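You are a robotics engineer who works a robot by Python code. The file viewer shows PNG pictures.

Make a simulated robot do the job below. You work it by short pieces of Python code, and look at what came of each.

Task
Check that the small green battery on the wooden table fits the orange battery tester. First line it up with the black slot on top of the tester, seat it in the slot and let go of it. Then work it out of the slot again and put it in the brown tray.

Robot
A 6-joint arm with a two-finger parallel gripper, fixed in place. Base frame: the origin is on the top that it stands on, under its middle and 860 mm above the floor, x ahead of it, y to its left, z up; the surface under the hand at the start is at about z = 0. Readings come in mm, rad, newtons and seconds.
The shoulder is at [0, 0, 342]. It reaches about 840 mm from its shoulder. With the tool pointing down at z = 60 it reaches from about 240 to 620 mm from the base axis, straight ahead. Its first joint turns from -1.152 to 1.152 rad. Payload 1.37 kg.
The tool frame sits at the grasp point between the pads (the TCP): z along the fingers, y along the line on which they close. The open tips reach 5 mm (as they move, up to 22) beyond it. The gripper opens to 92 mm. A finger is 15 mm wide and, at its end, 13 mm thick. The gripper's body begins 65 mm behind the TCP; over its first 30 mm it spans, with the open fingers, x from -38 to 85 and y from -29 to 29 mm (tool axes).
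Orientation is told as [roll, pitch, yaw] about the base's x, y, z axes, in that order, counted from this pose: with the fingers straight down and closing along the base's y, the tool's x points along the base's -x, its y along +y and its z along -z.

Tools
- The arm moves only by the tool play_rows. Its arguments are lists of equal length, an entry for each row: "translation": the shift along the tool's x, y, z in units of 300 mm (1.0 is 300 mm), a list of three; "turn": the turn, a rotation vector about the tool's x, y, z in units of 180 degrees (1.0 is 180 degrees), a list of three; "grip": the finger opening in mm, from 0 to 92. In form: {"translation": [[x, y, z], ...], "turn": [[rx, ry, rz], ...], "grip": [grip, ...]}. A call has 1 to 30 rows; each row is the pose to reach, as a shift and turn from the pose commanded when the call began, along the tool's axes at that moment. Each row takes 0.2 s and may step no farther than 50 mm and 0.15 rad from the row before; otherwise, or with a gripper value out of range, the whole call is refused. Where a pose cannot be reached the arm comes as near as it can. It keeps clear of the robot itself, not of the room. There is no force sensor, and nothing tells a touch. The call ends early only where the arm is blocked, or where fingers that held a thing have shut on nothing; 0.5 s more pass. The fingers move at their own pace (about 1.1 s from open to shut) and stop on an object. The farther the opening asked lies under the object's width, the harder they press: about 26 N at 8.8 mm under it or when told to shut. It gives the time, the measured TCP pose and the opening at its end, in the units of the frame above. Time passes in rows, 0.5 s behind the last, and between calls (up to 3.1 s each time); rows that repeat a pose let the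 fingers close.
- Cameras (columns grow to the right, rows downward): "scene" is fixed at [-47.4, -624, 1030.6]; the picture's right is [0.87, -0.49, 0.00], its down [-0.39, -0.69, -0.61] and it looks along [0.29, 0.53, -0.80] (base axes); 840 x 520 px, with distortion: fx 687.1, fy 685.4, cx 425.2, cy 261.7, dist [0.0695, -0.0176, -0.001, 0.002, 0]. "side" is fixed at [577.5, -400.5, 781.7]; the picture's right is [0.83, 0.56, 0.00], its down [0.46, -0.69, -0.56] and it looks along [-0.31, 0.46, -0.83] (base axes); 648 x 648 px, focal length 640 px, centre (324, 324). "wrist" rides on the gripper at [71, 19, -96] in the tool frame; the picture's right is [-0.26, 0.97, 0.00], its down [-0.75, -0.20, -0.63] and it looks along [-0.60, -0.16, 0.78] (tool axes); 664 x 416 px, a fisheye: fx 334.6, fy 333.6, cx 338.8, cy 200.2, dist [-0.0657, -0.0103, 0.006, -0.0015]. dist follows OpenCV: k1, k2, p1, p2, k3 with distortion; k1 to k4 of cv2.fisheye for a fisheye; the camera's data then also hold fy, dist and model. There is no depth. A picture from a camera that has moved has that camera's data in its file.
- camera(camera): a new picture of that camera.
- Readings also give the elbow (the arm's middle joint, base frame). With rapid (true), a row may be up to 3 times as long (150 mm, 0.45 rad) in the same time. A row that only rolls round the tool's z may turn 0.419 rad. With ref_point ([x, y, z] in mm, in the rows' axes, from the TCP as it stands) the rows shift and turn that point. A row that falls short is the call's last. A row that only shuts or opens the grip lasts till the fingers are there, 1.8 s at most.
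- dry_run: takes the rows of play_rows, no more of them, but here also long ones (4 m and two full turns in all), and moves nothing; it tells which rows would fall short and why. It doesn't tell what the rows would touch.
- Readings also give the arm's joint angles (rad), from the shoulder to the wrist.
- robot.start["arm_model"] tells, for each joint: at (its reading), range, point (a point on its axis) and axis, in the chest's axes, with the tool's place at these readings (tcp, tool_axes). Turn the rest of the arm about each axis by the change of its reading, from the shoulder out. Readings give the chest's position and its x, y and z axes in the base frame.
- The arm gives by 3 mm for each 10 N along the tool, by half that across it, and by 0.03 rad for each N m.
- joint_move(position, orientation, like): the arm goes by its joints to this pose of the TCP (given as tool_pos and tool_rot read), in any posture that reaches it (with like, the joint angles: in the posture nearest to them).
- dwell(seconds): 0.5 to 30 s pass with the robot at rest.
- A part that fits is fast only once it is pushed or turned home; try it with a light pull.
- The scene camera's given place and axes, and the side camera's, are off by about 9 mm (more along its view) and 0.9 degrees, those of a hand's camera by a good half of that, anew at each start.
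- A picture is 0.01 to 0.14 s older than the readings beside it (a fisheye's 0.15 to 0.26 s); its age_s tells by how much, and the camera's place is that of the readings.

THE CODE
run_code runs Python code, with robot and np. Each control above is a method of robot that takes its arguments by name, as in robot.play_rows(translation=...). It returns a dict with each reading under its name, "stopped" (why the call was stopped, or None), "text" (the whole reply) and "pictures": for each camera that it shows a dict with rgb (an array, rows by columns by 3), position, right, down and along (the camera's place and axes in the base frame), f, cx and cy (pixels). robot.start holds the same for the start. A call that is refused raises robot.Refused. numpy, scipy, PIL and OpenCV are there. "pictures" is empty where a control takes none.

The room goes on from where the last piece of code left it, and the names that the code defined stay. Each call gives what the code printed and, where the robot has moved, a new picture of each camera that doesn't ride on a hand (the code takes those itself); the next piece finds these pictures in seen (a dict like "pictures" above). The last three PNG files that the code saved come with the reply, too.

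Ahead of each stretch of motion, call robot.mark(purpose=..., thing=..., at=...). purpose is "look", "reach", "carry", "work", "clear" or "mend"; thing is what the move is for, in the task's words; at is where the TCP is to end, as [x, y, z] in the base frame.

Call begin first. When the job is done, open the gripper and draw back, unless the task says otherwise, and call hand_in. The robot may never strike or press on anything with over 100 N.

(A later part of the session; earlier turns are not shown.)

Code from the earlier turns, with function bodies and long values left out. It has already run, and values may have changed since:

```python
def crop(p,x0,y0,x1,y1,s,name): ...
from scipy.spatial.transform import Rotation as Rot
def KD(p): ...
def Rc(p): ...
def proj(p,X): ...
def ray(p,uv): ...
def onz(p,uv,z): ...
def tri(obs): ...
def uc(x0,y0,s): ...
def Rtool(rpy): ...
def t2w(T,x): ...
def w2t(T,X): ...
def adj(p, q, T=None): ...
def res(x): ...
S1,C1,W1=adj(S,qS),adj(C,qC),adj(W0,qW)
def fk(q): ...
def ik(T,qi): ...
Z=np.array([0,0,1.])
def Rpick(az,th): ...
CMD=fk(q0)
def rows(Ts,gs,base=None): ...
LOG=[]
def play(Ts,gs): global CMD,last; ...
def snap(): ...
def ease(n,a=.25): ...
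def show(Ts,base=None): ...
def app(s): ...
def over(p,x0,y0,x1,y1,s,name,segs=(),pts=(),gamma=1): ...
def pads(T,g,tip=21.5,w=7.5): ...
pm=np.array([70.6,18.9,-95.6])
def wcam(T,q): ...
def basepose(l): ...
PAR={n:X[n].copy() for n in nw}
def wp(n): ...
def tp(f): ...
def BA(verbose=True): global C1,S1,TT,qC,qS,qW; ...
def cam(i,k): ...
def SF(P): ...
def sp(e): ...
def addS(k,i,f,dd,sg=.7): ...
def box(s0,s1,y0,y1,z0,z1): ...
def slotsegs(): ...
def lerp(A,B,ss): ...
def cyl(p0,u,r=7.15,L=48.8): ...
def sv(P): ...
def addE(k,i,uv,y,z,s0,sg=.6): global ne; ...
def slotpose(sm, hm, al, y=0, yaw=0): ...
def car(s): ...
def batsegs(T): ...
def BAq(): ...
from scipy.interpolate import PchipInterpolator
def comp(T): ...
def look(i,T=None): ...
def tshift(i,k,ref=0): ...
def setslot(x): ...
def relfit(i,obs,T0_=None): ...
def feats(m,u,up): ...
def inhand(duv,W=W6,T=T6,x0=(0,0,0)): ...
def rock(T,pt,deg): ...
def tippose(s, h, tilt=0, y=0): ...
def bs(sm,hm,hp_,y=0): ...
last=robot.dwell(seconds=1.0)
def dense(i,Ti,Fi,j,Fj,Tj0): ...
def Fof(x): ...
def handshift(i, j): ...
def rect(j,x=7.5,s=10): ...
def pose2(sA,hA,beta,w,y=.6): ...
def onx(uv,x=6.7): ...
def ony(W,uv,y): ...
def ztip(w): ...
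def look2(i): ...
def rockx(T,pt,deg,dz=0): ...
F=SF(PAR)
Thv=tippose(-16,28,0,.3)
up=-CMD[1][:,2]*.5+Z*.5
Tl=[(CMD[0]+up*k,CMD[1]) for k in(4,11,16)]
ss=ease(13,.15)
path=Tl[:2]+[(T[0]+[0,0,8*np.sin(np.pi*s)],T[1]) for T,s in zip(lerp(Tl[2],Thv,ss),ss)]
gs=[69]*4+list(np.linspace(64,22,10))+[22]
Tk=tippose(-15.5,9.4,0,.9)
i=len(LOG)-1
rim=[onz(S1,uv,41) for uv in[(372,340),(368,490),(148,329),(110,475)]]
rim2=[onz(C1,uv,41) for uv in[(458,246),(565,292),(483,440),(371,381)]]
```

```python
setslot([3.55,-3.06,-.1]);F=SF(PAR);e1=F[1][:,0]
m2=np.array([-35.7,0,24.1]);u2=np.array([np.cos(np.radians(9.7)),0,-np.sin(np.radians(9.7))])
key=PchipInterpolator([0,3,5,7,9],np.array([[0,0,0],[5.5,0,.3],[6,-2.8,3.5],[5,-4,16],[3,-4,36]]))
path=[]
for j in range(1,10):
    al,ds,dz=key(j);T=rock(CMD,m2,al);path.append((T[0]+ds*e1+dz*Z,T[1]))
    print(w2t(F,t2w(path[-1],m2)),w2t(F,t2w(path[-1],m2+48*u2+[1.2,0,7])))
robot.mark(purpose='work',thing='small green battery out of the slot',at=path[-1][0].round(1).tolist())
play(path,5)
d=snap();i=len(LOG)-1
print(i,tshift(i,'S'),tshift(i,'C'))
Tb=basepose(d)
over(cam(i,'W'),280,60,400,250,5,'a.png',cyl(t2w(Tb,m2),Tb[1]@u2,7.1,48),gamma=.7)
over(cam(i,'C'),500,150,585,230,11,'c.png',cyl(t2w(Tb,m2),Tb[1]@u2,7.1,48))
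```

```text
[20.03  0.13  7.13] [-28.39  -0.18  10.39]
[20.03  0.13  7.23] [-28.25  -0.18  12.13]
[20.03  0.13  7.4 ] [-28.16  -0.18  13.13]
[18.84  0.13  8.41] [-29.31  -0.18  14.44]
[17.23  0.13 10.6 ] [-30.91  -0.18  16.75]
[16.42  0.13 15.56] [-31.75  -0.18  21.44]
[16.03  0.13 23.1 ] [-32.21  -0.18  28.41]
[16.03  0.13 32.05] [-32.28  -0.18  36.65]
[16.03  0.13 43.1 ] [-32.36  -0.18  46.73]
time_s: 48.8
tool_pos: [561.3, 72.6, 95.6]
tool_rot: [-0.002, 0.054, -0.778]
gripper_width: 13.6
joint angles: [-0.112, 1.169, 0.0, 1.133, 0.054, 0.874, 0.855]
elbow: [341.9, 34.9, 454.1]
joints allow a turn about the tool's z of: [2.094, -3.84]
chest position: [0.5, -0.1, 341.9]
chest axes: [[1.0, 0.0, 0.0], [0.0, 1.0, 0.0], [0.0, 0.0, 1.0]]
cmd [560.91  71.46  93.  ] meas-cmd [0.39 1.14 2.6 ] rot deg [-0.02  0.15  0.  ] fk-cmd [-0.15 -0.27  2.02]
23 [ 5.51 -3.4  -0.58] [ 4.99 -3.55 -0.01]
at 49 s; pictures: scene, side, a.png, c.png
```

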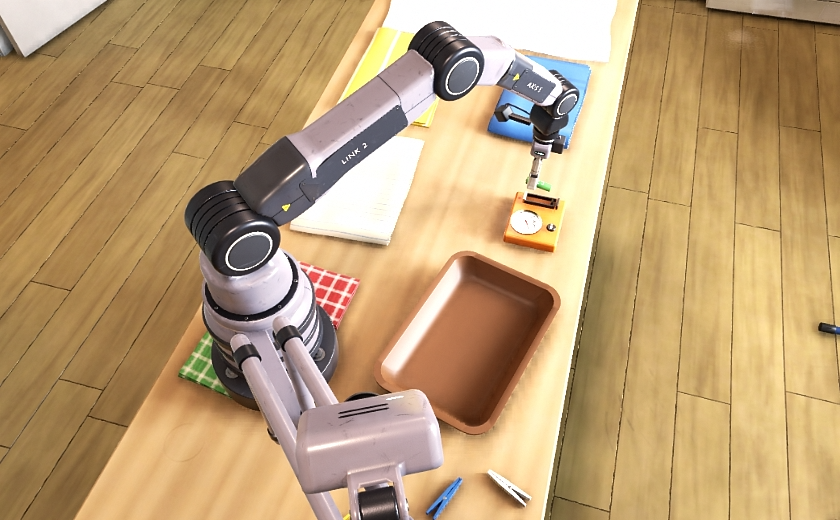

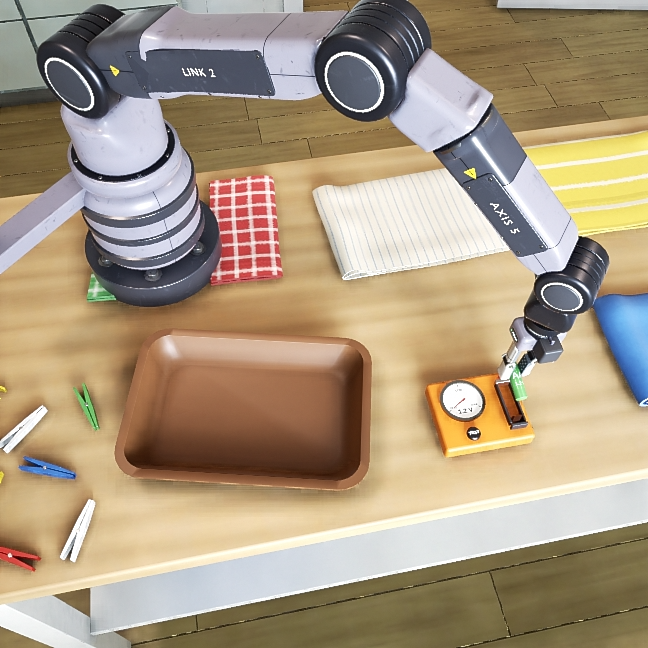

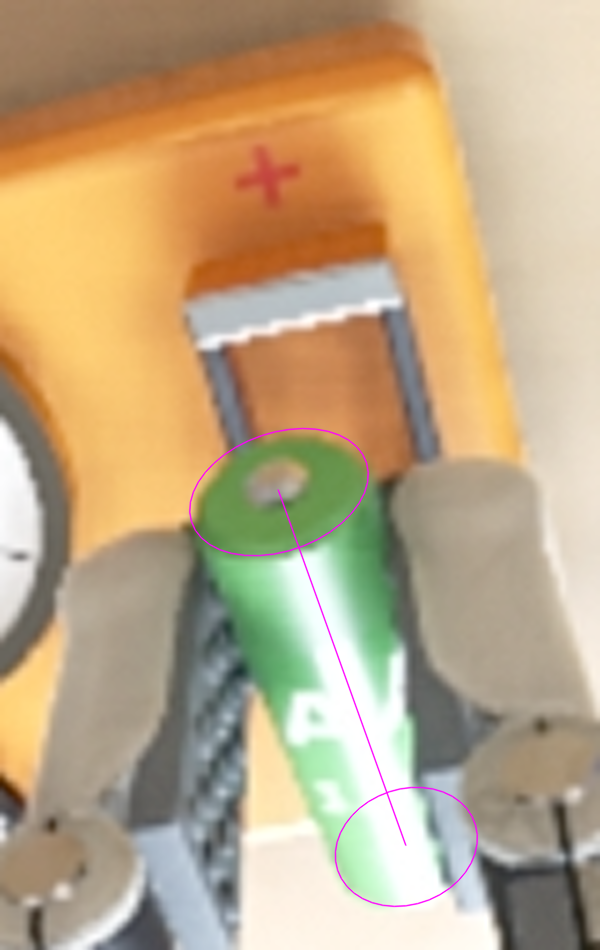

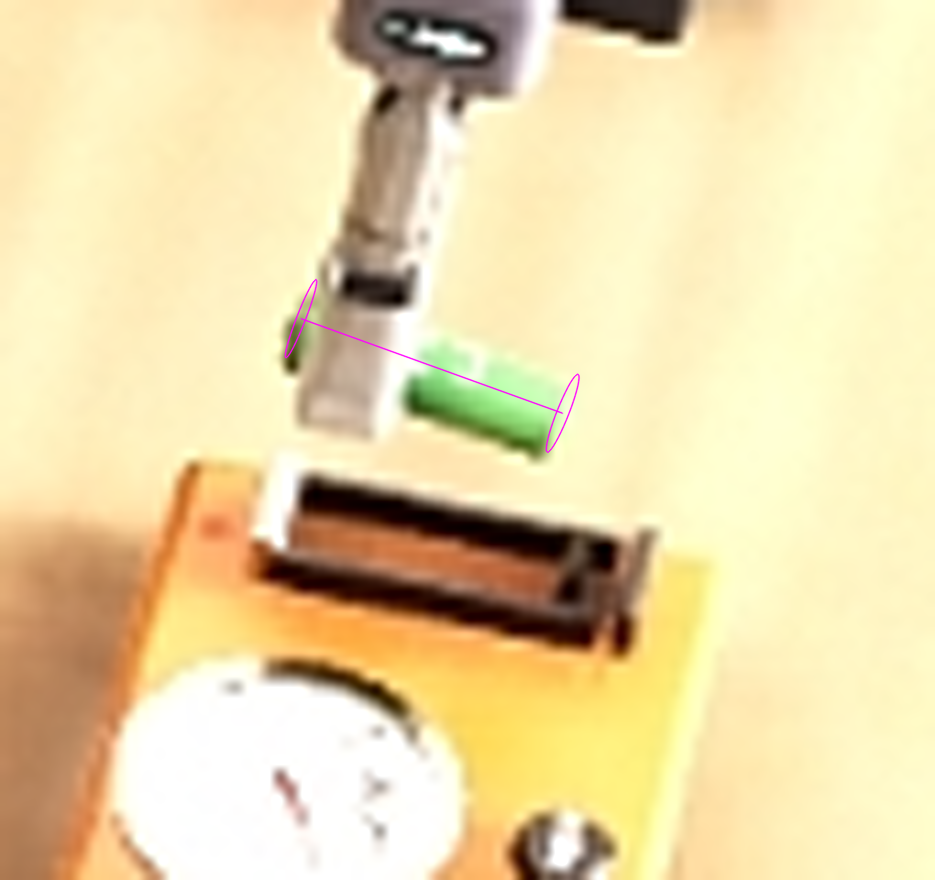

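```python
c2_=m2+24.5*u2
Rt=Rpick(PAR['slot'][3]+180-12,-9.7)
A_=t2w(CMD,c2_);D_=np.array([332,-120,9.3]);B_=A_+(D_-A_)*[.4,.4,0]+[0,0,25];C_=D_+[0,0,105]
Tend=(D_-Rt@c2_,Rt)
ss=np.r_[.985*ease(14,.3),1]
path=[]
for s in ss:
    p=(1-s)**3*A_+3*s*(1-s)**2*B_+3*s*s*(1-s)*C_+s**3*D_;R=lerp(CMD,Tend,[min(1,s/.85)])[0][1];path.append((p-R@c2_,R));print(p)
print(robot.dry_run(**rows(path,5))['text'])
robot.mark(purpose='carry',thing='small green battery to the brown tray',at=Tend[0].round(1).tolist())
play(path,5)
d=snap();i=len(LOG)-1
crop(d['W'],0,0,664,416,1.6,'a.png')
```

```text
[564.97  61.44  73.34]
[554.5   53.29  75.97]
[536.43  39.21  80.1 ]
[510.21  18.79  85.12]
[478.34  -6.03  89.42]
[446.79 -30.6   91.24]
[416.87 -53.9   89.87]
[389.73 -75.04  84.62]
[366.52 -93.11  74.78]
[ 348.47 -107.17   59.75]
[ 338.06 -115.28   42.65]
[ 333.63 -118.73   27.69]
[ 332.31 -119.76   17.53]
[ 332.1  -119.93   13.94]
[ 332.  -120.     9.3]
would fall short: row 11, 12, 13, 14, 15 (row 11: joint 6 at its end (1 is at the shoulder); short by 17.0 mm and 0.017 rad; another posture of the arm reaches the last pose)
time_s: 51.8
tool_pos: [339.3, -95.8, 74.1]
tool_rot: [-0.012, -0.155, -0.982]
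gripper_width: 13.6
joint angles: [0.215, 0.881, 0.0, 2.241, -2.201, 0.143, 2.967]
elbow: [289.3, -61.6, 546.0]
out of reach, approached as far as the arm can: row 11 (row 11: joint 6 at its end (1 is at the shoulder); short by 19.0 mm and 0.017 rad)
joints allow a turn about the tool's z of: [0.0, -6.109]
chest position: [0.5, -0.1, 341.9]
chest axes: [[1.0, 0.0, 0.0], [0.0, 1.0, 0.0], [0.0, 0.0, 1.0]]
cmd [ 323.95 -107.64   27.04] meas-cmd [15.35 11.84 47.06] rot deg [0.31 1.02 0.57] fk-cmd [15.11 10.74 46.95]
at 52 s; pictures: scene, side, a.png
```

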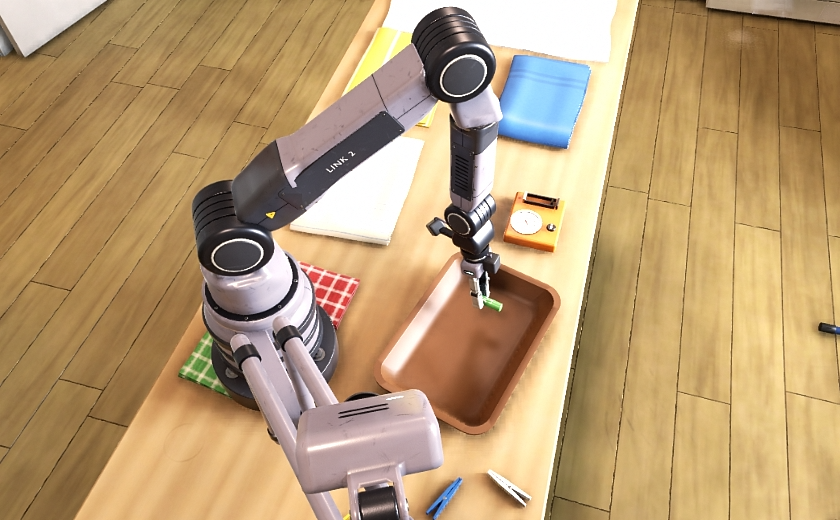

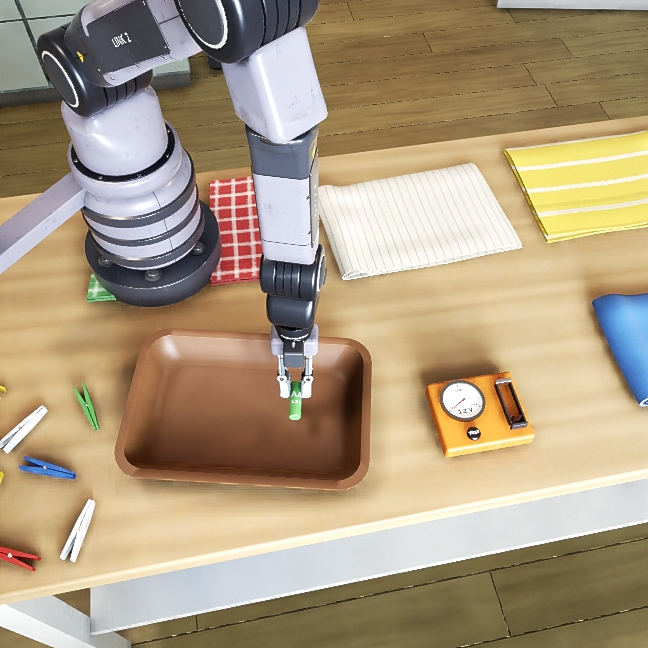

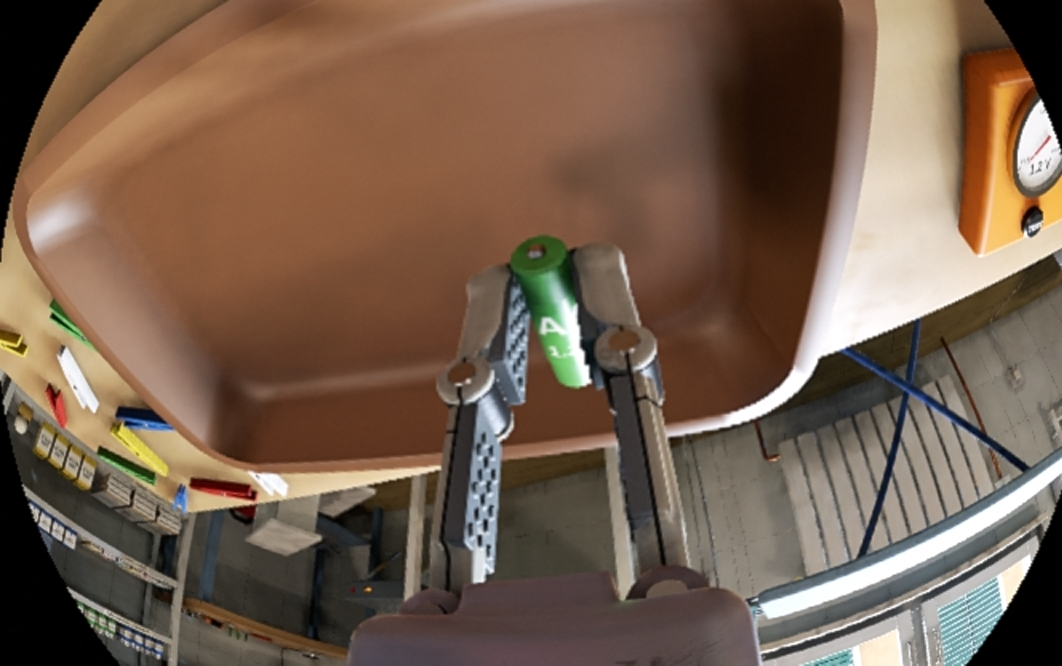

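```python
qn=np.array(last['joint angles']);Tn=fk(qn);Tm=LOG[-1]['T'];print(Tn[0],Tm[0])
CMD=((Tn[0]+Tm[0])/2,Rot.from_matrix([Tn[1],Tm[1]]).mean().as_matrix());LOG[-1]['cmd']=CMD
print(robot.dry_run(translation=[[0,0,0]],turn=[[0,0,0]],grip=[5])['text'])
print('battery now',t2w(CMD,c2_))
az0=PAR['slot'][3]+180-12
for D in([347,-108],[360,-115],[365,-125],[375,-125]):
    for dy in(0,15,30,-15):
        R=Rpick(az0+dy,-9.7);Te=(np.r_[D,9.3]-R@c2_,R);q=qn;qs=[]
        for T in lerp(CMD,Te,np.linspace(.1,1,10)):
            q=ik(T,q)[0];qs.append(q)
        qs=np.array(qs);print(D,dy,q[4:],'max j6',qs[:,6].max().round(2),'min j4',qs[:,4].min().round(2),'tray',((np.array(D)-[296,-141])@np.array([[.858,.513],[.513,-.858]]).T))
```

```text
[339.06 -96.9   74.  ] [339.3 -95.8  74.1]
every row is in reach
battery now [ 347.04 -108.53   56.1 ]
[347, -108] 0 [-2.62  0.24  3.4 ] max j6 3.4 min j4 -2.62 tray [60.69 -2.15]
[347, -108] 15 [-2.84  0.27  3.34] max j6 3.34 min j4 -2.84 tray [60.69 -2.15]
[347, -108] 30 [-3.03  0.3   3.23] max j6 3.26 min j4 -3.03 tray [60.69 -2.15]
[347, -108] -15 [-2.3   0.2   3.38] max j6 3.38 min j4 -2.3 tray [60.69 -2.15]
[360, -115] 0 [-2.5   0.2   3.28] max j6 3.28 min j4 -2.5 tray [68.25 10.52]
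[360, -115] 15 [-2.79  0.23  3.27] max j6 3.27 min j4 -2.79 tray [68.25 10.52]
[360, -115] 30 [-3.02  0.25  3.2 ] max j6 3.22 min j4 -3.02 tray [68.25 10.52]
[360, -115] -15 [-2.11  0.17  3.17] max j6 3.17 min j4 -2.2 tray [68.25 10.52]
[365, -125] 0 [-2.45  0.18  3.19] max j6 3.19 min j4 -2.45 tray [67.41 21.67]
[365, -125] 15 [-2.77  0.2   3.22] max j6 3.22 min j4 -2.77 tray [67.41 21.67]
[365, -125] 30 [-3.02  0.22  3.18] max j6 3.19 min j4 -3.02 tray [67.41 21.67]
[365, -125] -15 [-2.01  0.16  3.04] max j6 3.04 min j4 -2.19 tray [67.41 21.67]
[375, -125] 0 [-2.31  0.16  3.06] max j6 3.06 min j4 -2.31 tray [75.99 26.8 ]
[375, -125] 15 [-2.69  0.17  3.15] max j6 3.15 min j4 -2.69 tray [75.99 26.8 ]
[375, -125] 30 [-2.99  0.19  3.16] max j6 3.16 min j4 -2.99 tray [75.99 26.8 ]
[375, -125] -15 [-1.81  0.15  2.84] max j6 2.96 min j4 -2.17 tray [75.99 26.8 ]
at 52 s; pictures: scene, side
```

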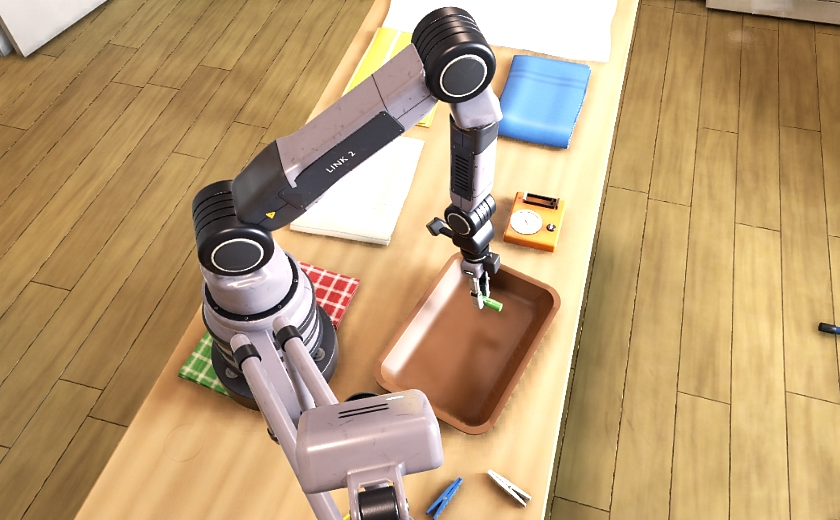

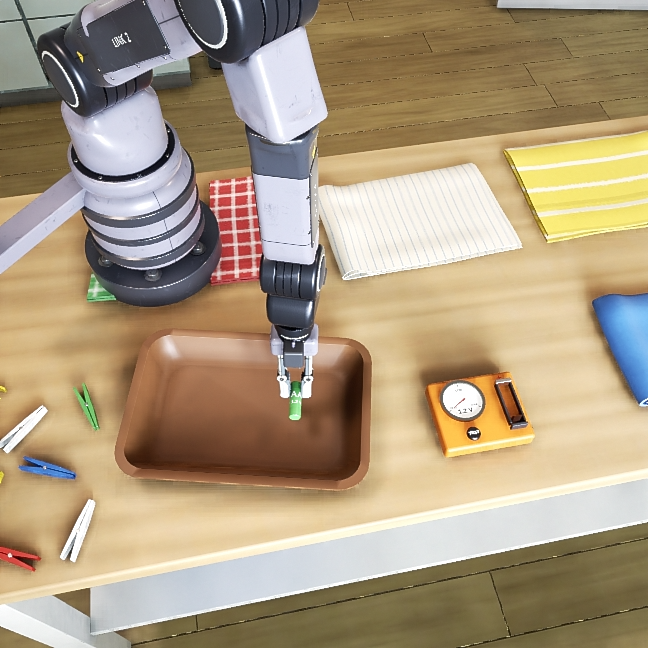

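```python
R=Rpick(az0-12,-8.5);Te=(np.array([378,-126,9.6])-R@c2_,R)
path=lerp(CMD,Te,np.r_[.95*ease(7,.35),1]);q=qn
for T in path: q=ik(T,q)[0];print(t2w(T,c2_),q[4:])
t=robot.dry_run(**rows(path,5))['text'];print(t)
if t.startswith('every row'):
    robot.mark(purpose='carry',thing='small green battery to the brown tray',at=Te[0].round(1).tolist())
    play(path,5);d=snap();crop(d['W'],0,0,664,416,1.6,'a.png')
    print((d['W']['position']-CMD[1]@pm-CMD[0]))
```

```text
[ 348.36 -109.29   54.12] [-2.18  0.14  2.96]
[ 352.34 -111.55   48.18] [-2.14  0.14  2.94]
[ 358.55 -115.07   38.87] [-2.06  0.13  2.91]
[ 365.01 -118.72   29.16] [-1.97  0.13  2.85]
[ 371.2  -122.2    19.85] [-1.86  0.13  2.79]
[ 375.14 -124.41   13.91] [-1.79  0.12  2.73]
[ 376.46 -125.14   11.93] [-1.76  0.12  2.72]
[ 378.  -126.     9.6] [-1.73  0.12  2.69]
every row is in reach
time_s: 53.8
tool_pos: [374.3, -113.8, 29.4]
tool_rot: [0.005, -0.152, -1.2]
gripper_width: 13.6
joint angles: [0.232, 1.03, 0.0, 2.044, -1.726, 0.126, 2.69]
elbow: [313.5, -73.5, 500.5]
joints allow a turn about the tool's z of: [0.349, -5.76]
chest position: [0.5, -0.1, 341.9]
chest axes: [[1.0, 0.0, 0.0], [0.0, 1.0, 0.0], [0.0, 0.0, 1.0]]
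cmd [ 372.83 -112.58   27.65] meas-cmd [ 1.47 -1.22  1.75] rot deg [-0.09 -0.34  0.23] fk-cmd [ 0.35 -0.32  2.1 ]
[0.09 1.35 1.34]
at 54 s; pictures: scene, side, a.png
```

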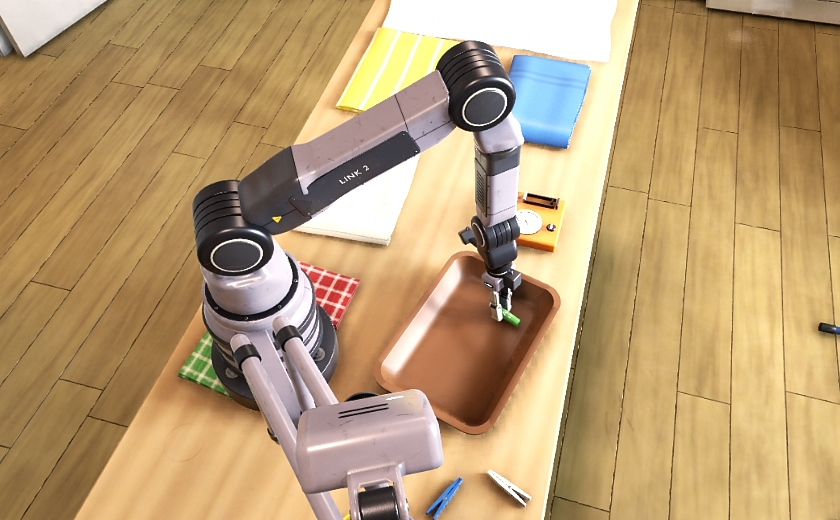

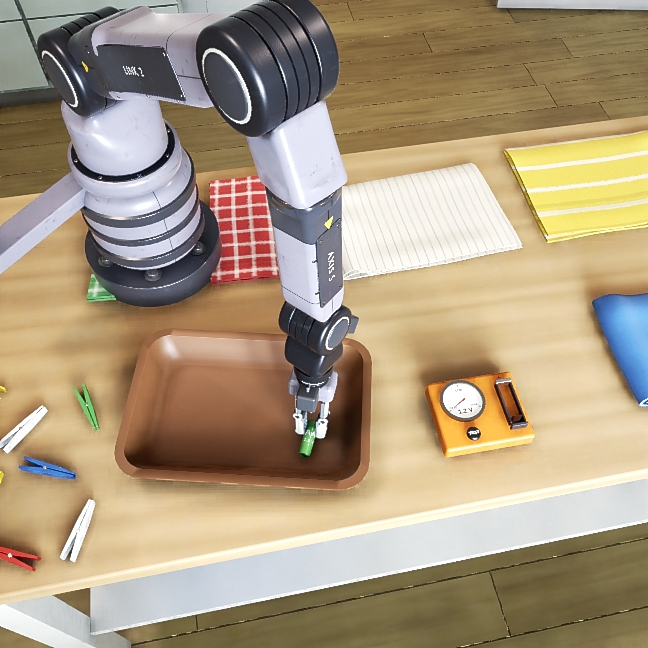

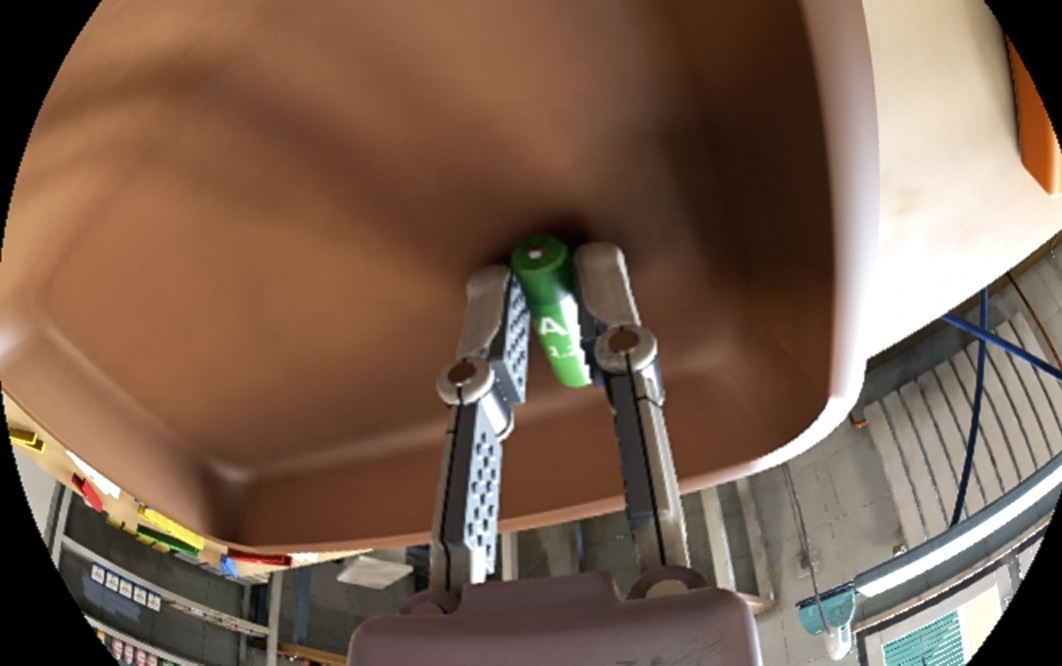

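```python
Tr=(CMD[0]+[0,0,.8],CMD[1]);Tz=(CMD[0]+[0,0,125],CMD[1])
path=[Tr,Tr,Tr]+lerp(Tr,Tz,ease(8,.35))
gs=[15,22,30,34,42,52,62,70,70,70,70]
t=robot.dry_run(**rows(path,gs))['text'];print(t)
if t.startswith('every row'):
    robot.mark(purpose='clear',thing='small green battery in the brown tray',at=Tz[0].round(1).tolist())
    play(path,gs);d=snap();i=len(LOG)-1;crop(d['W'],0,0,664,416,1.6,'a.png')
    print(tshift(i,'S'),tshift(i,'C'))
```

```text
every row is in reach
time_s: 56.6
tool_pos: [373.9, -112.4, 154.0]
tool_rot: [0.004, -0.144, -1.204]
gripper_width: 70.7
joint angles: [0.236, 0.681, 0.0, 2.115, -0.429, 0.281, 1.375]
elbow: [241.4, -55.4, 603.7]
joints allow a turn about the tool's z of: [1.571, -4.363]
chest position: [0.5, -0.1, 341.9]
chest axes: [[1.0, 0.0, 0.0], [0.0, 1.0, 0.0], [0.0, 0.0, 1.0]]
cmd [ 372.83 -112.58  152.65] meas-cmd [1.07 0.18 1.35] rot deg [ 0.31 -0.12 -0.01] fk-cmd [ 1.61 -0.44  2.09]
[ 5.45 -3.44 -0.52] [ 4.43 -3.76  0.48]
at 57 s; pictures: scene, side, a.png
```

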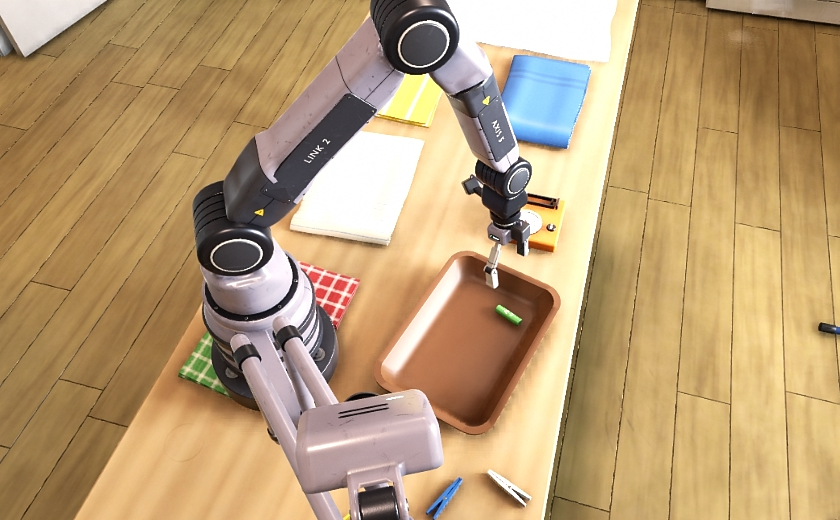

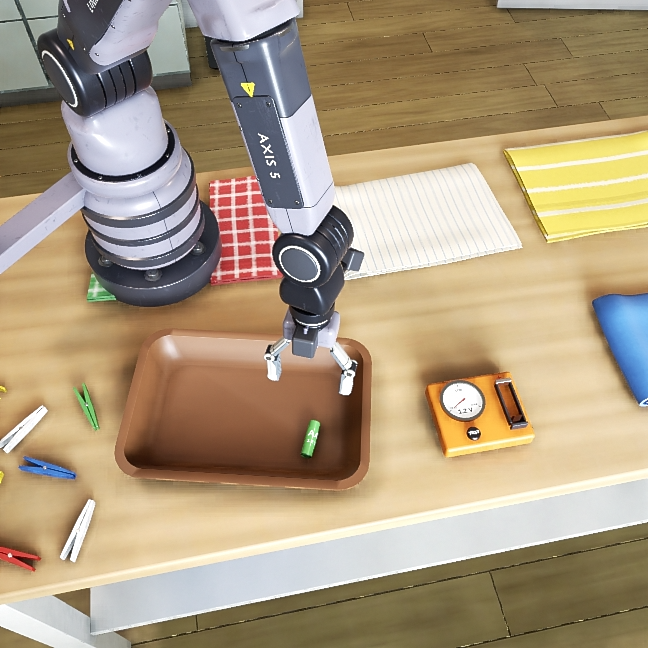

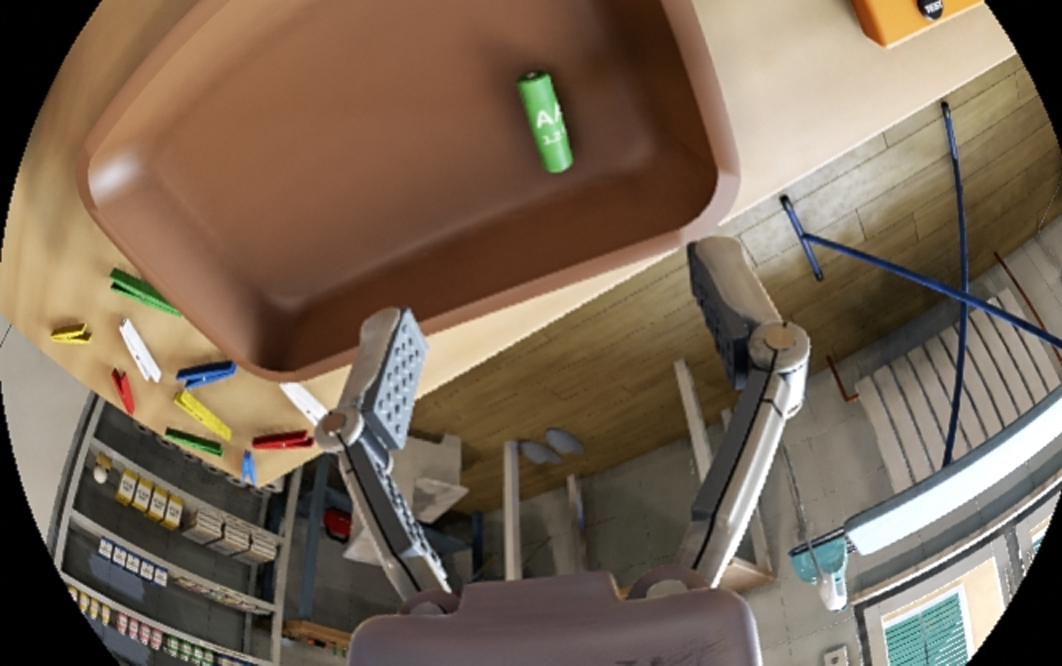

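Request:
hand_in()

```text
Handed in.
```

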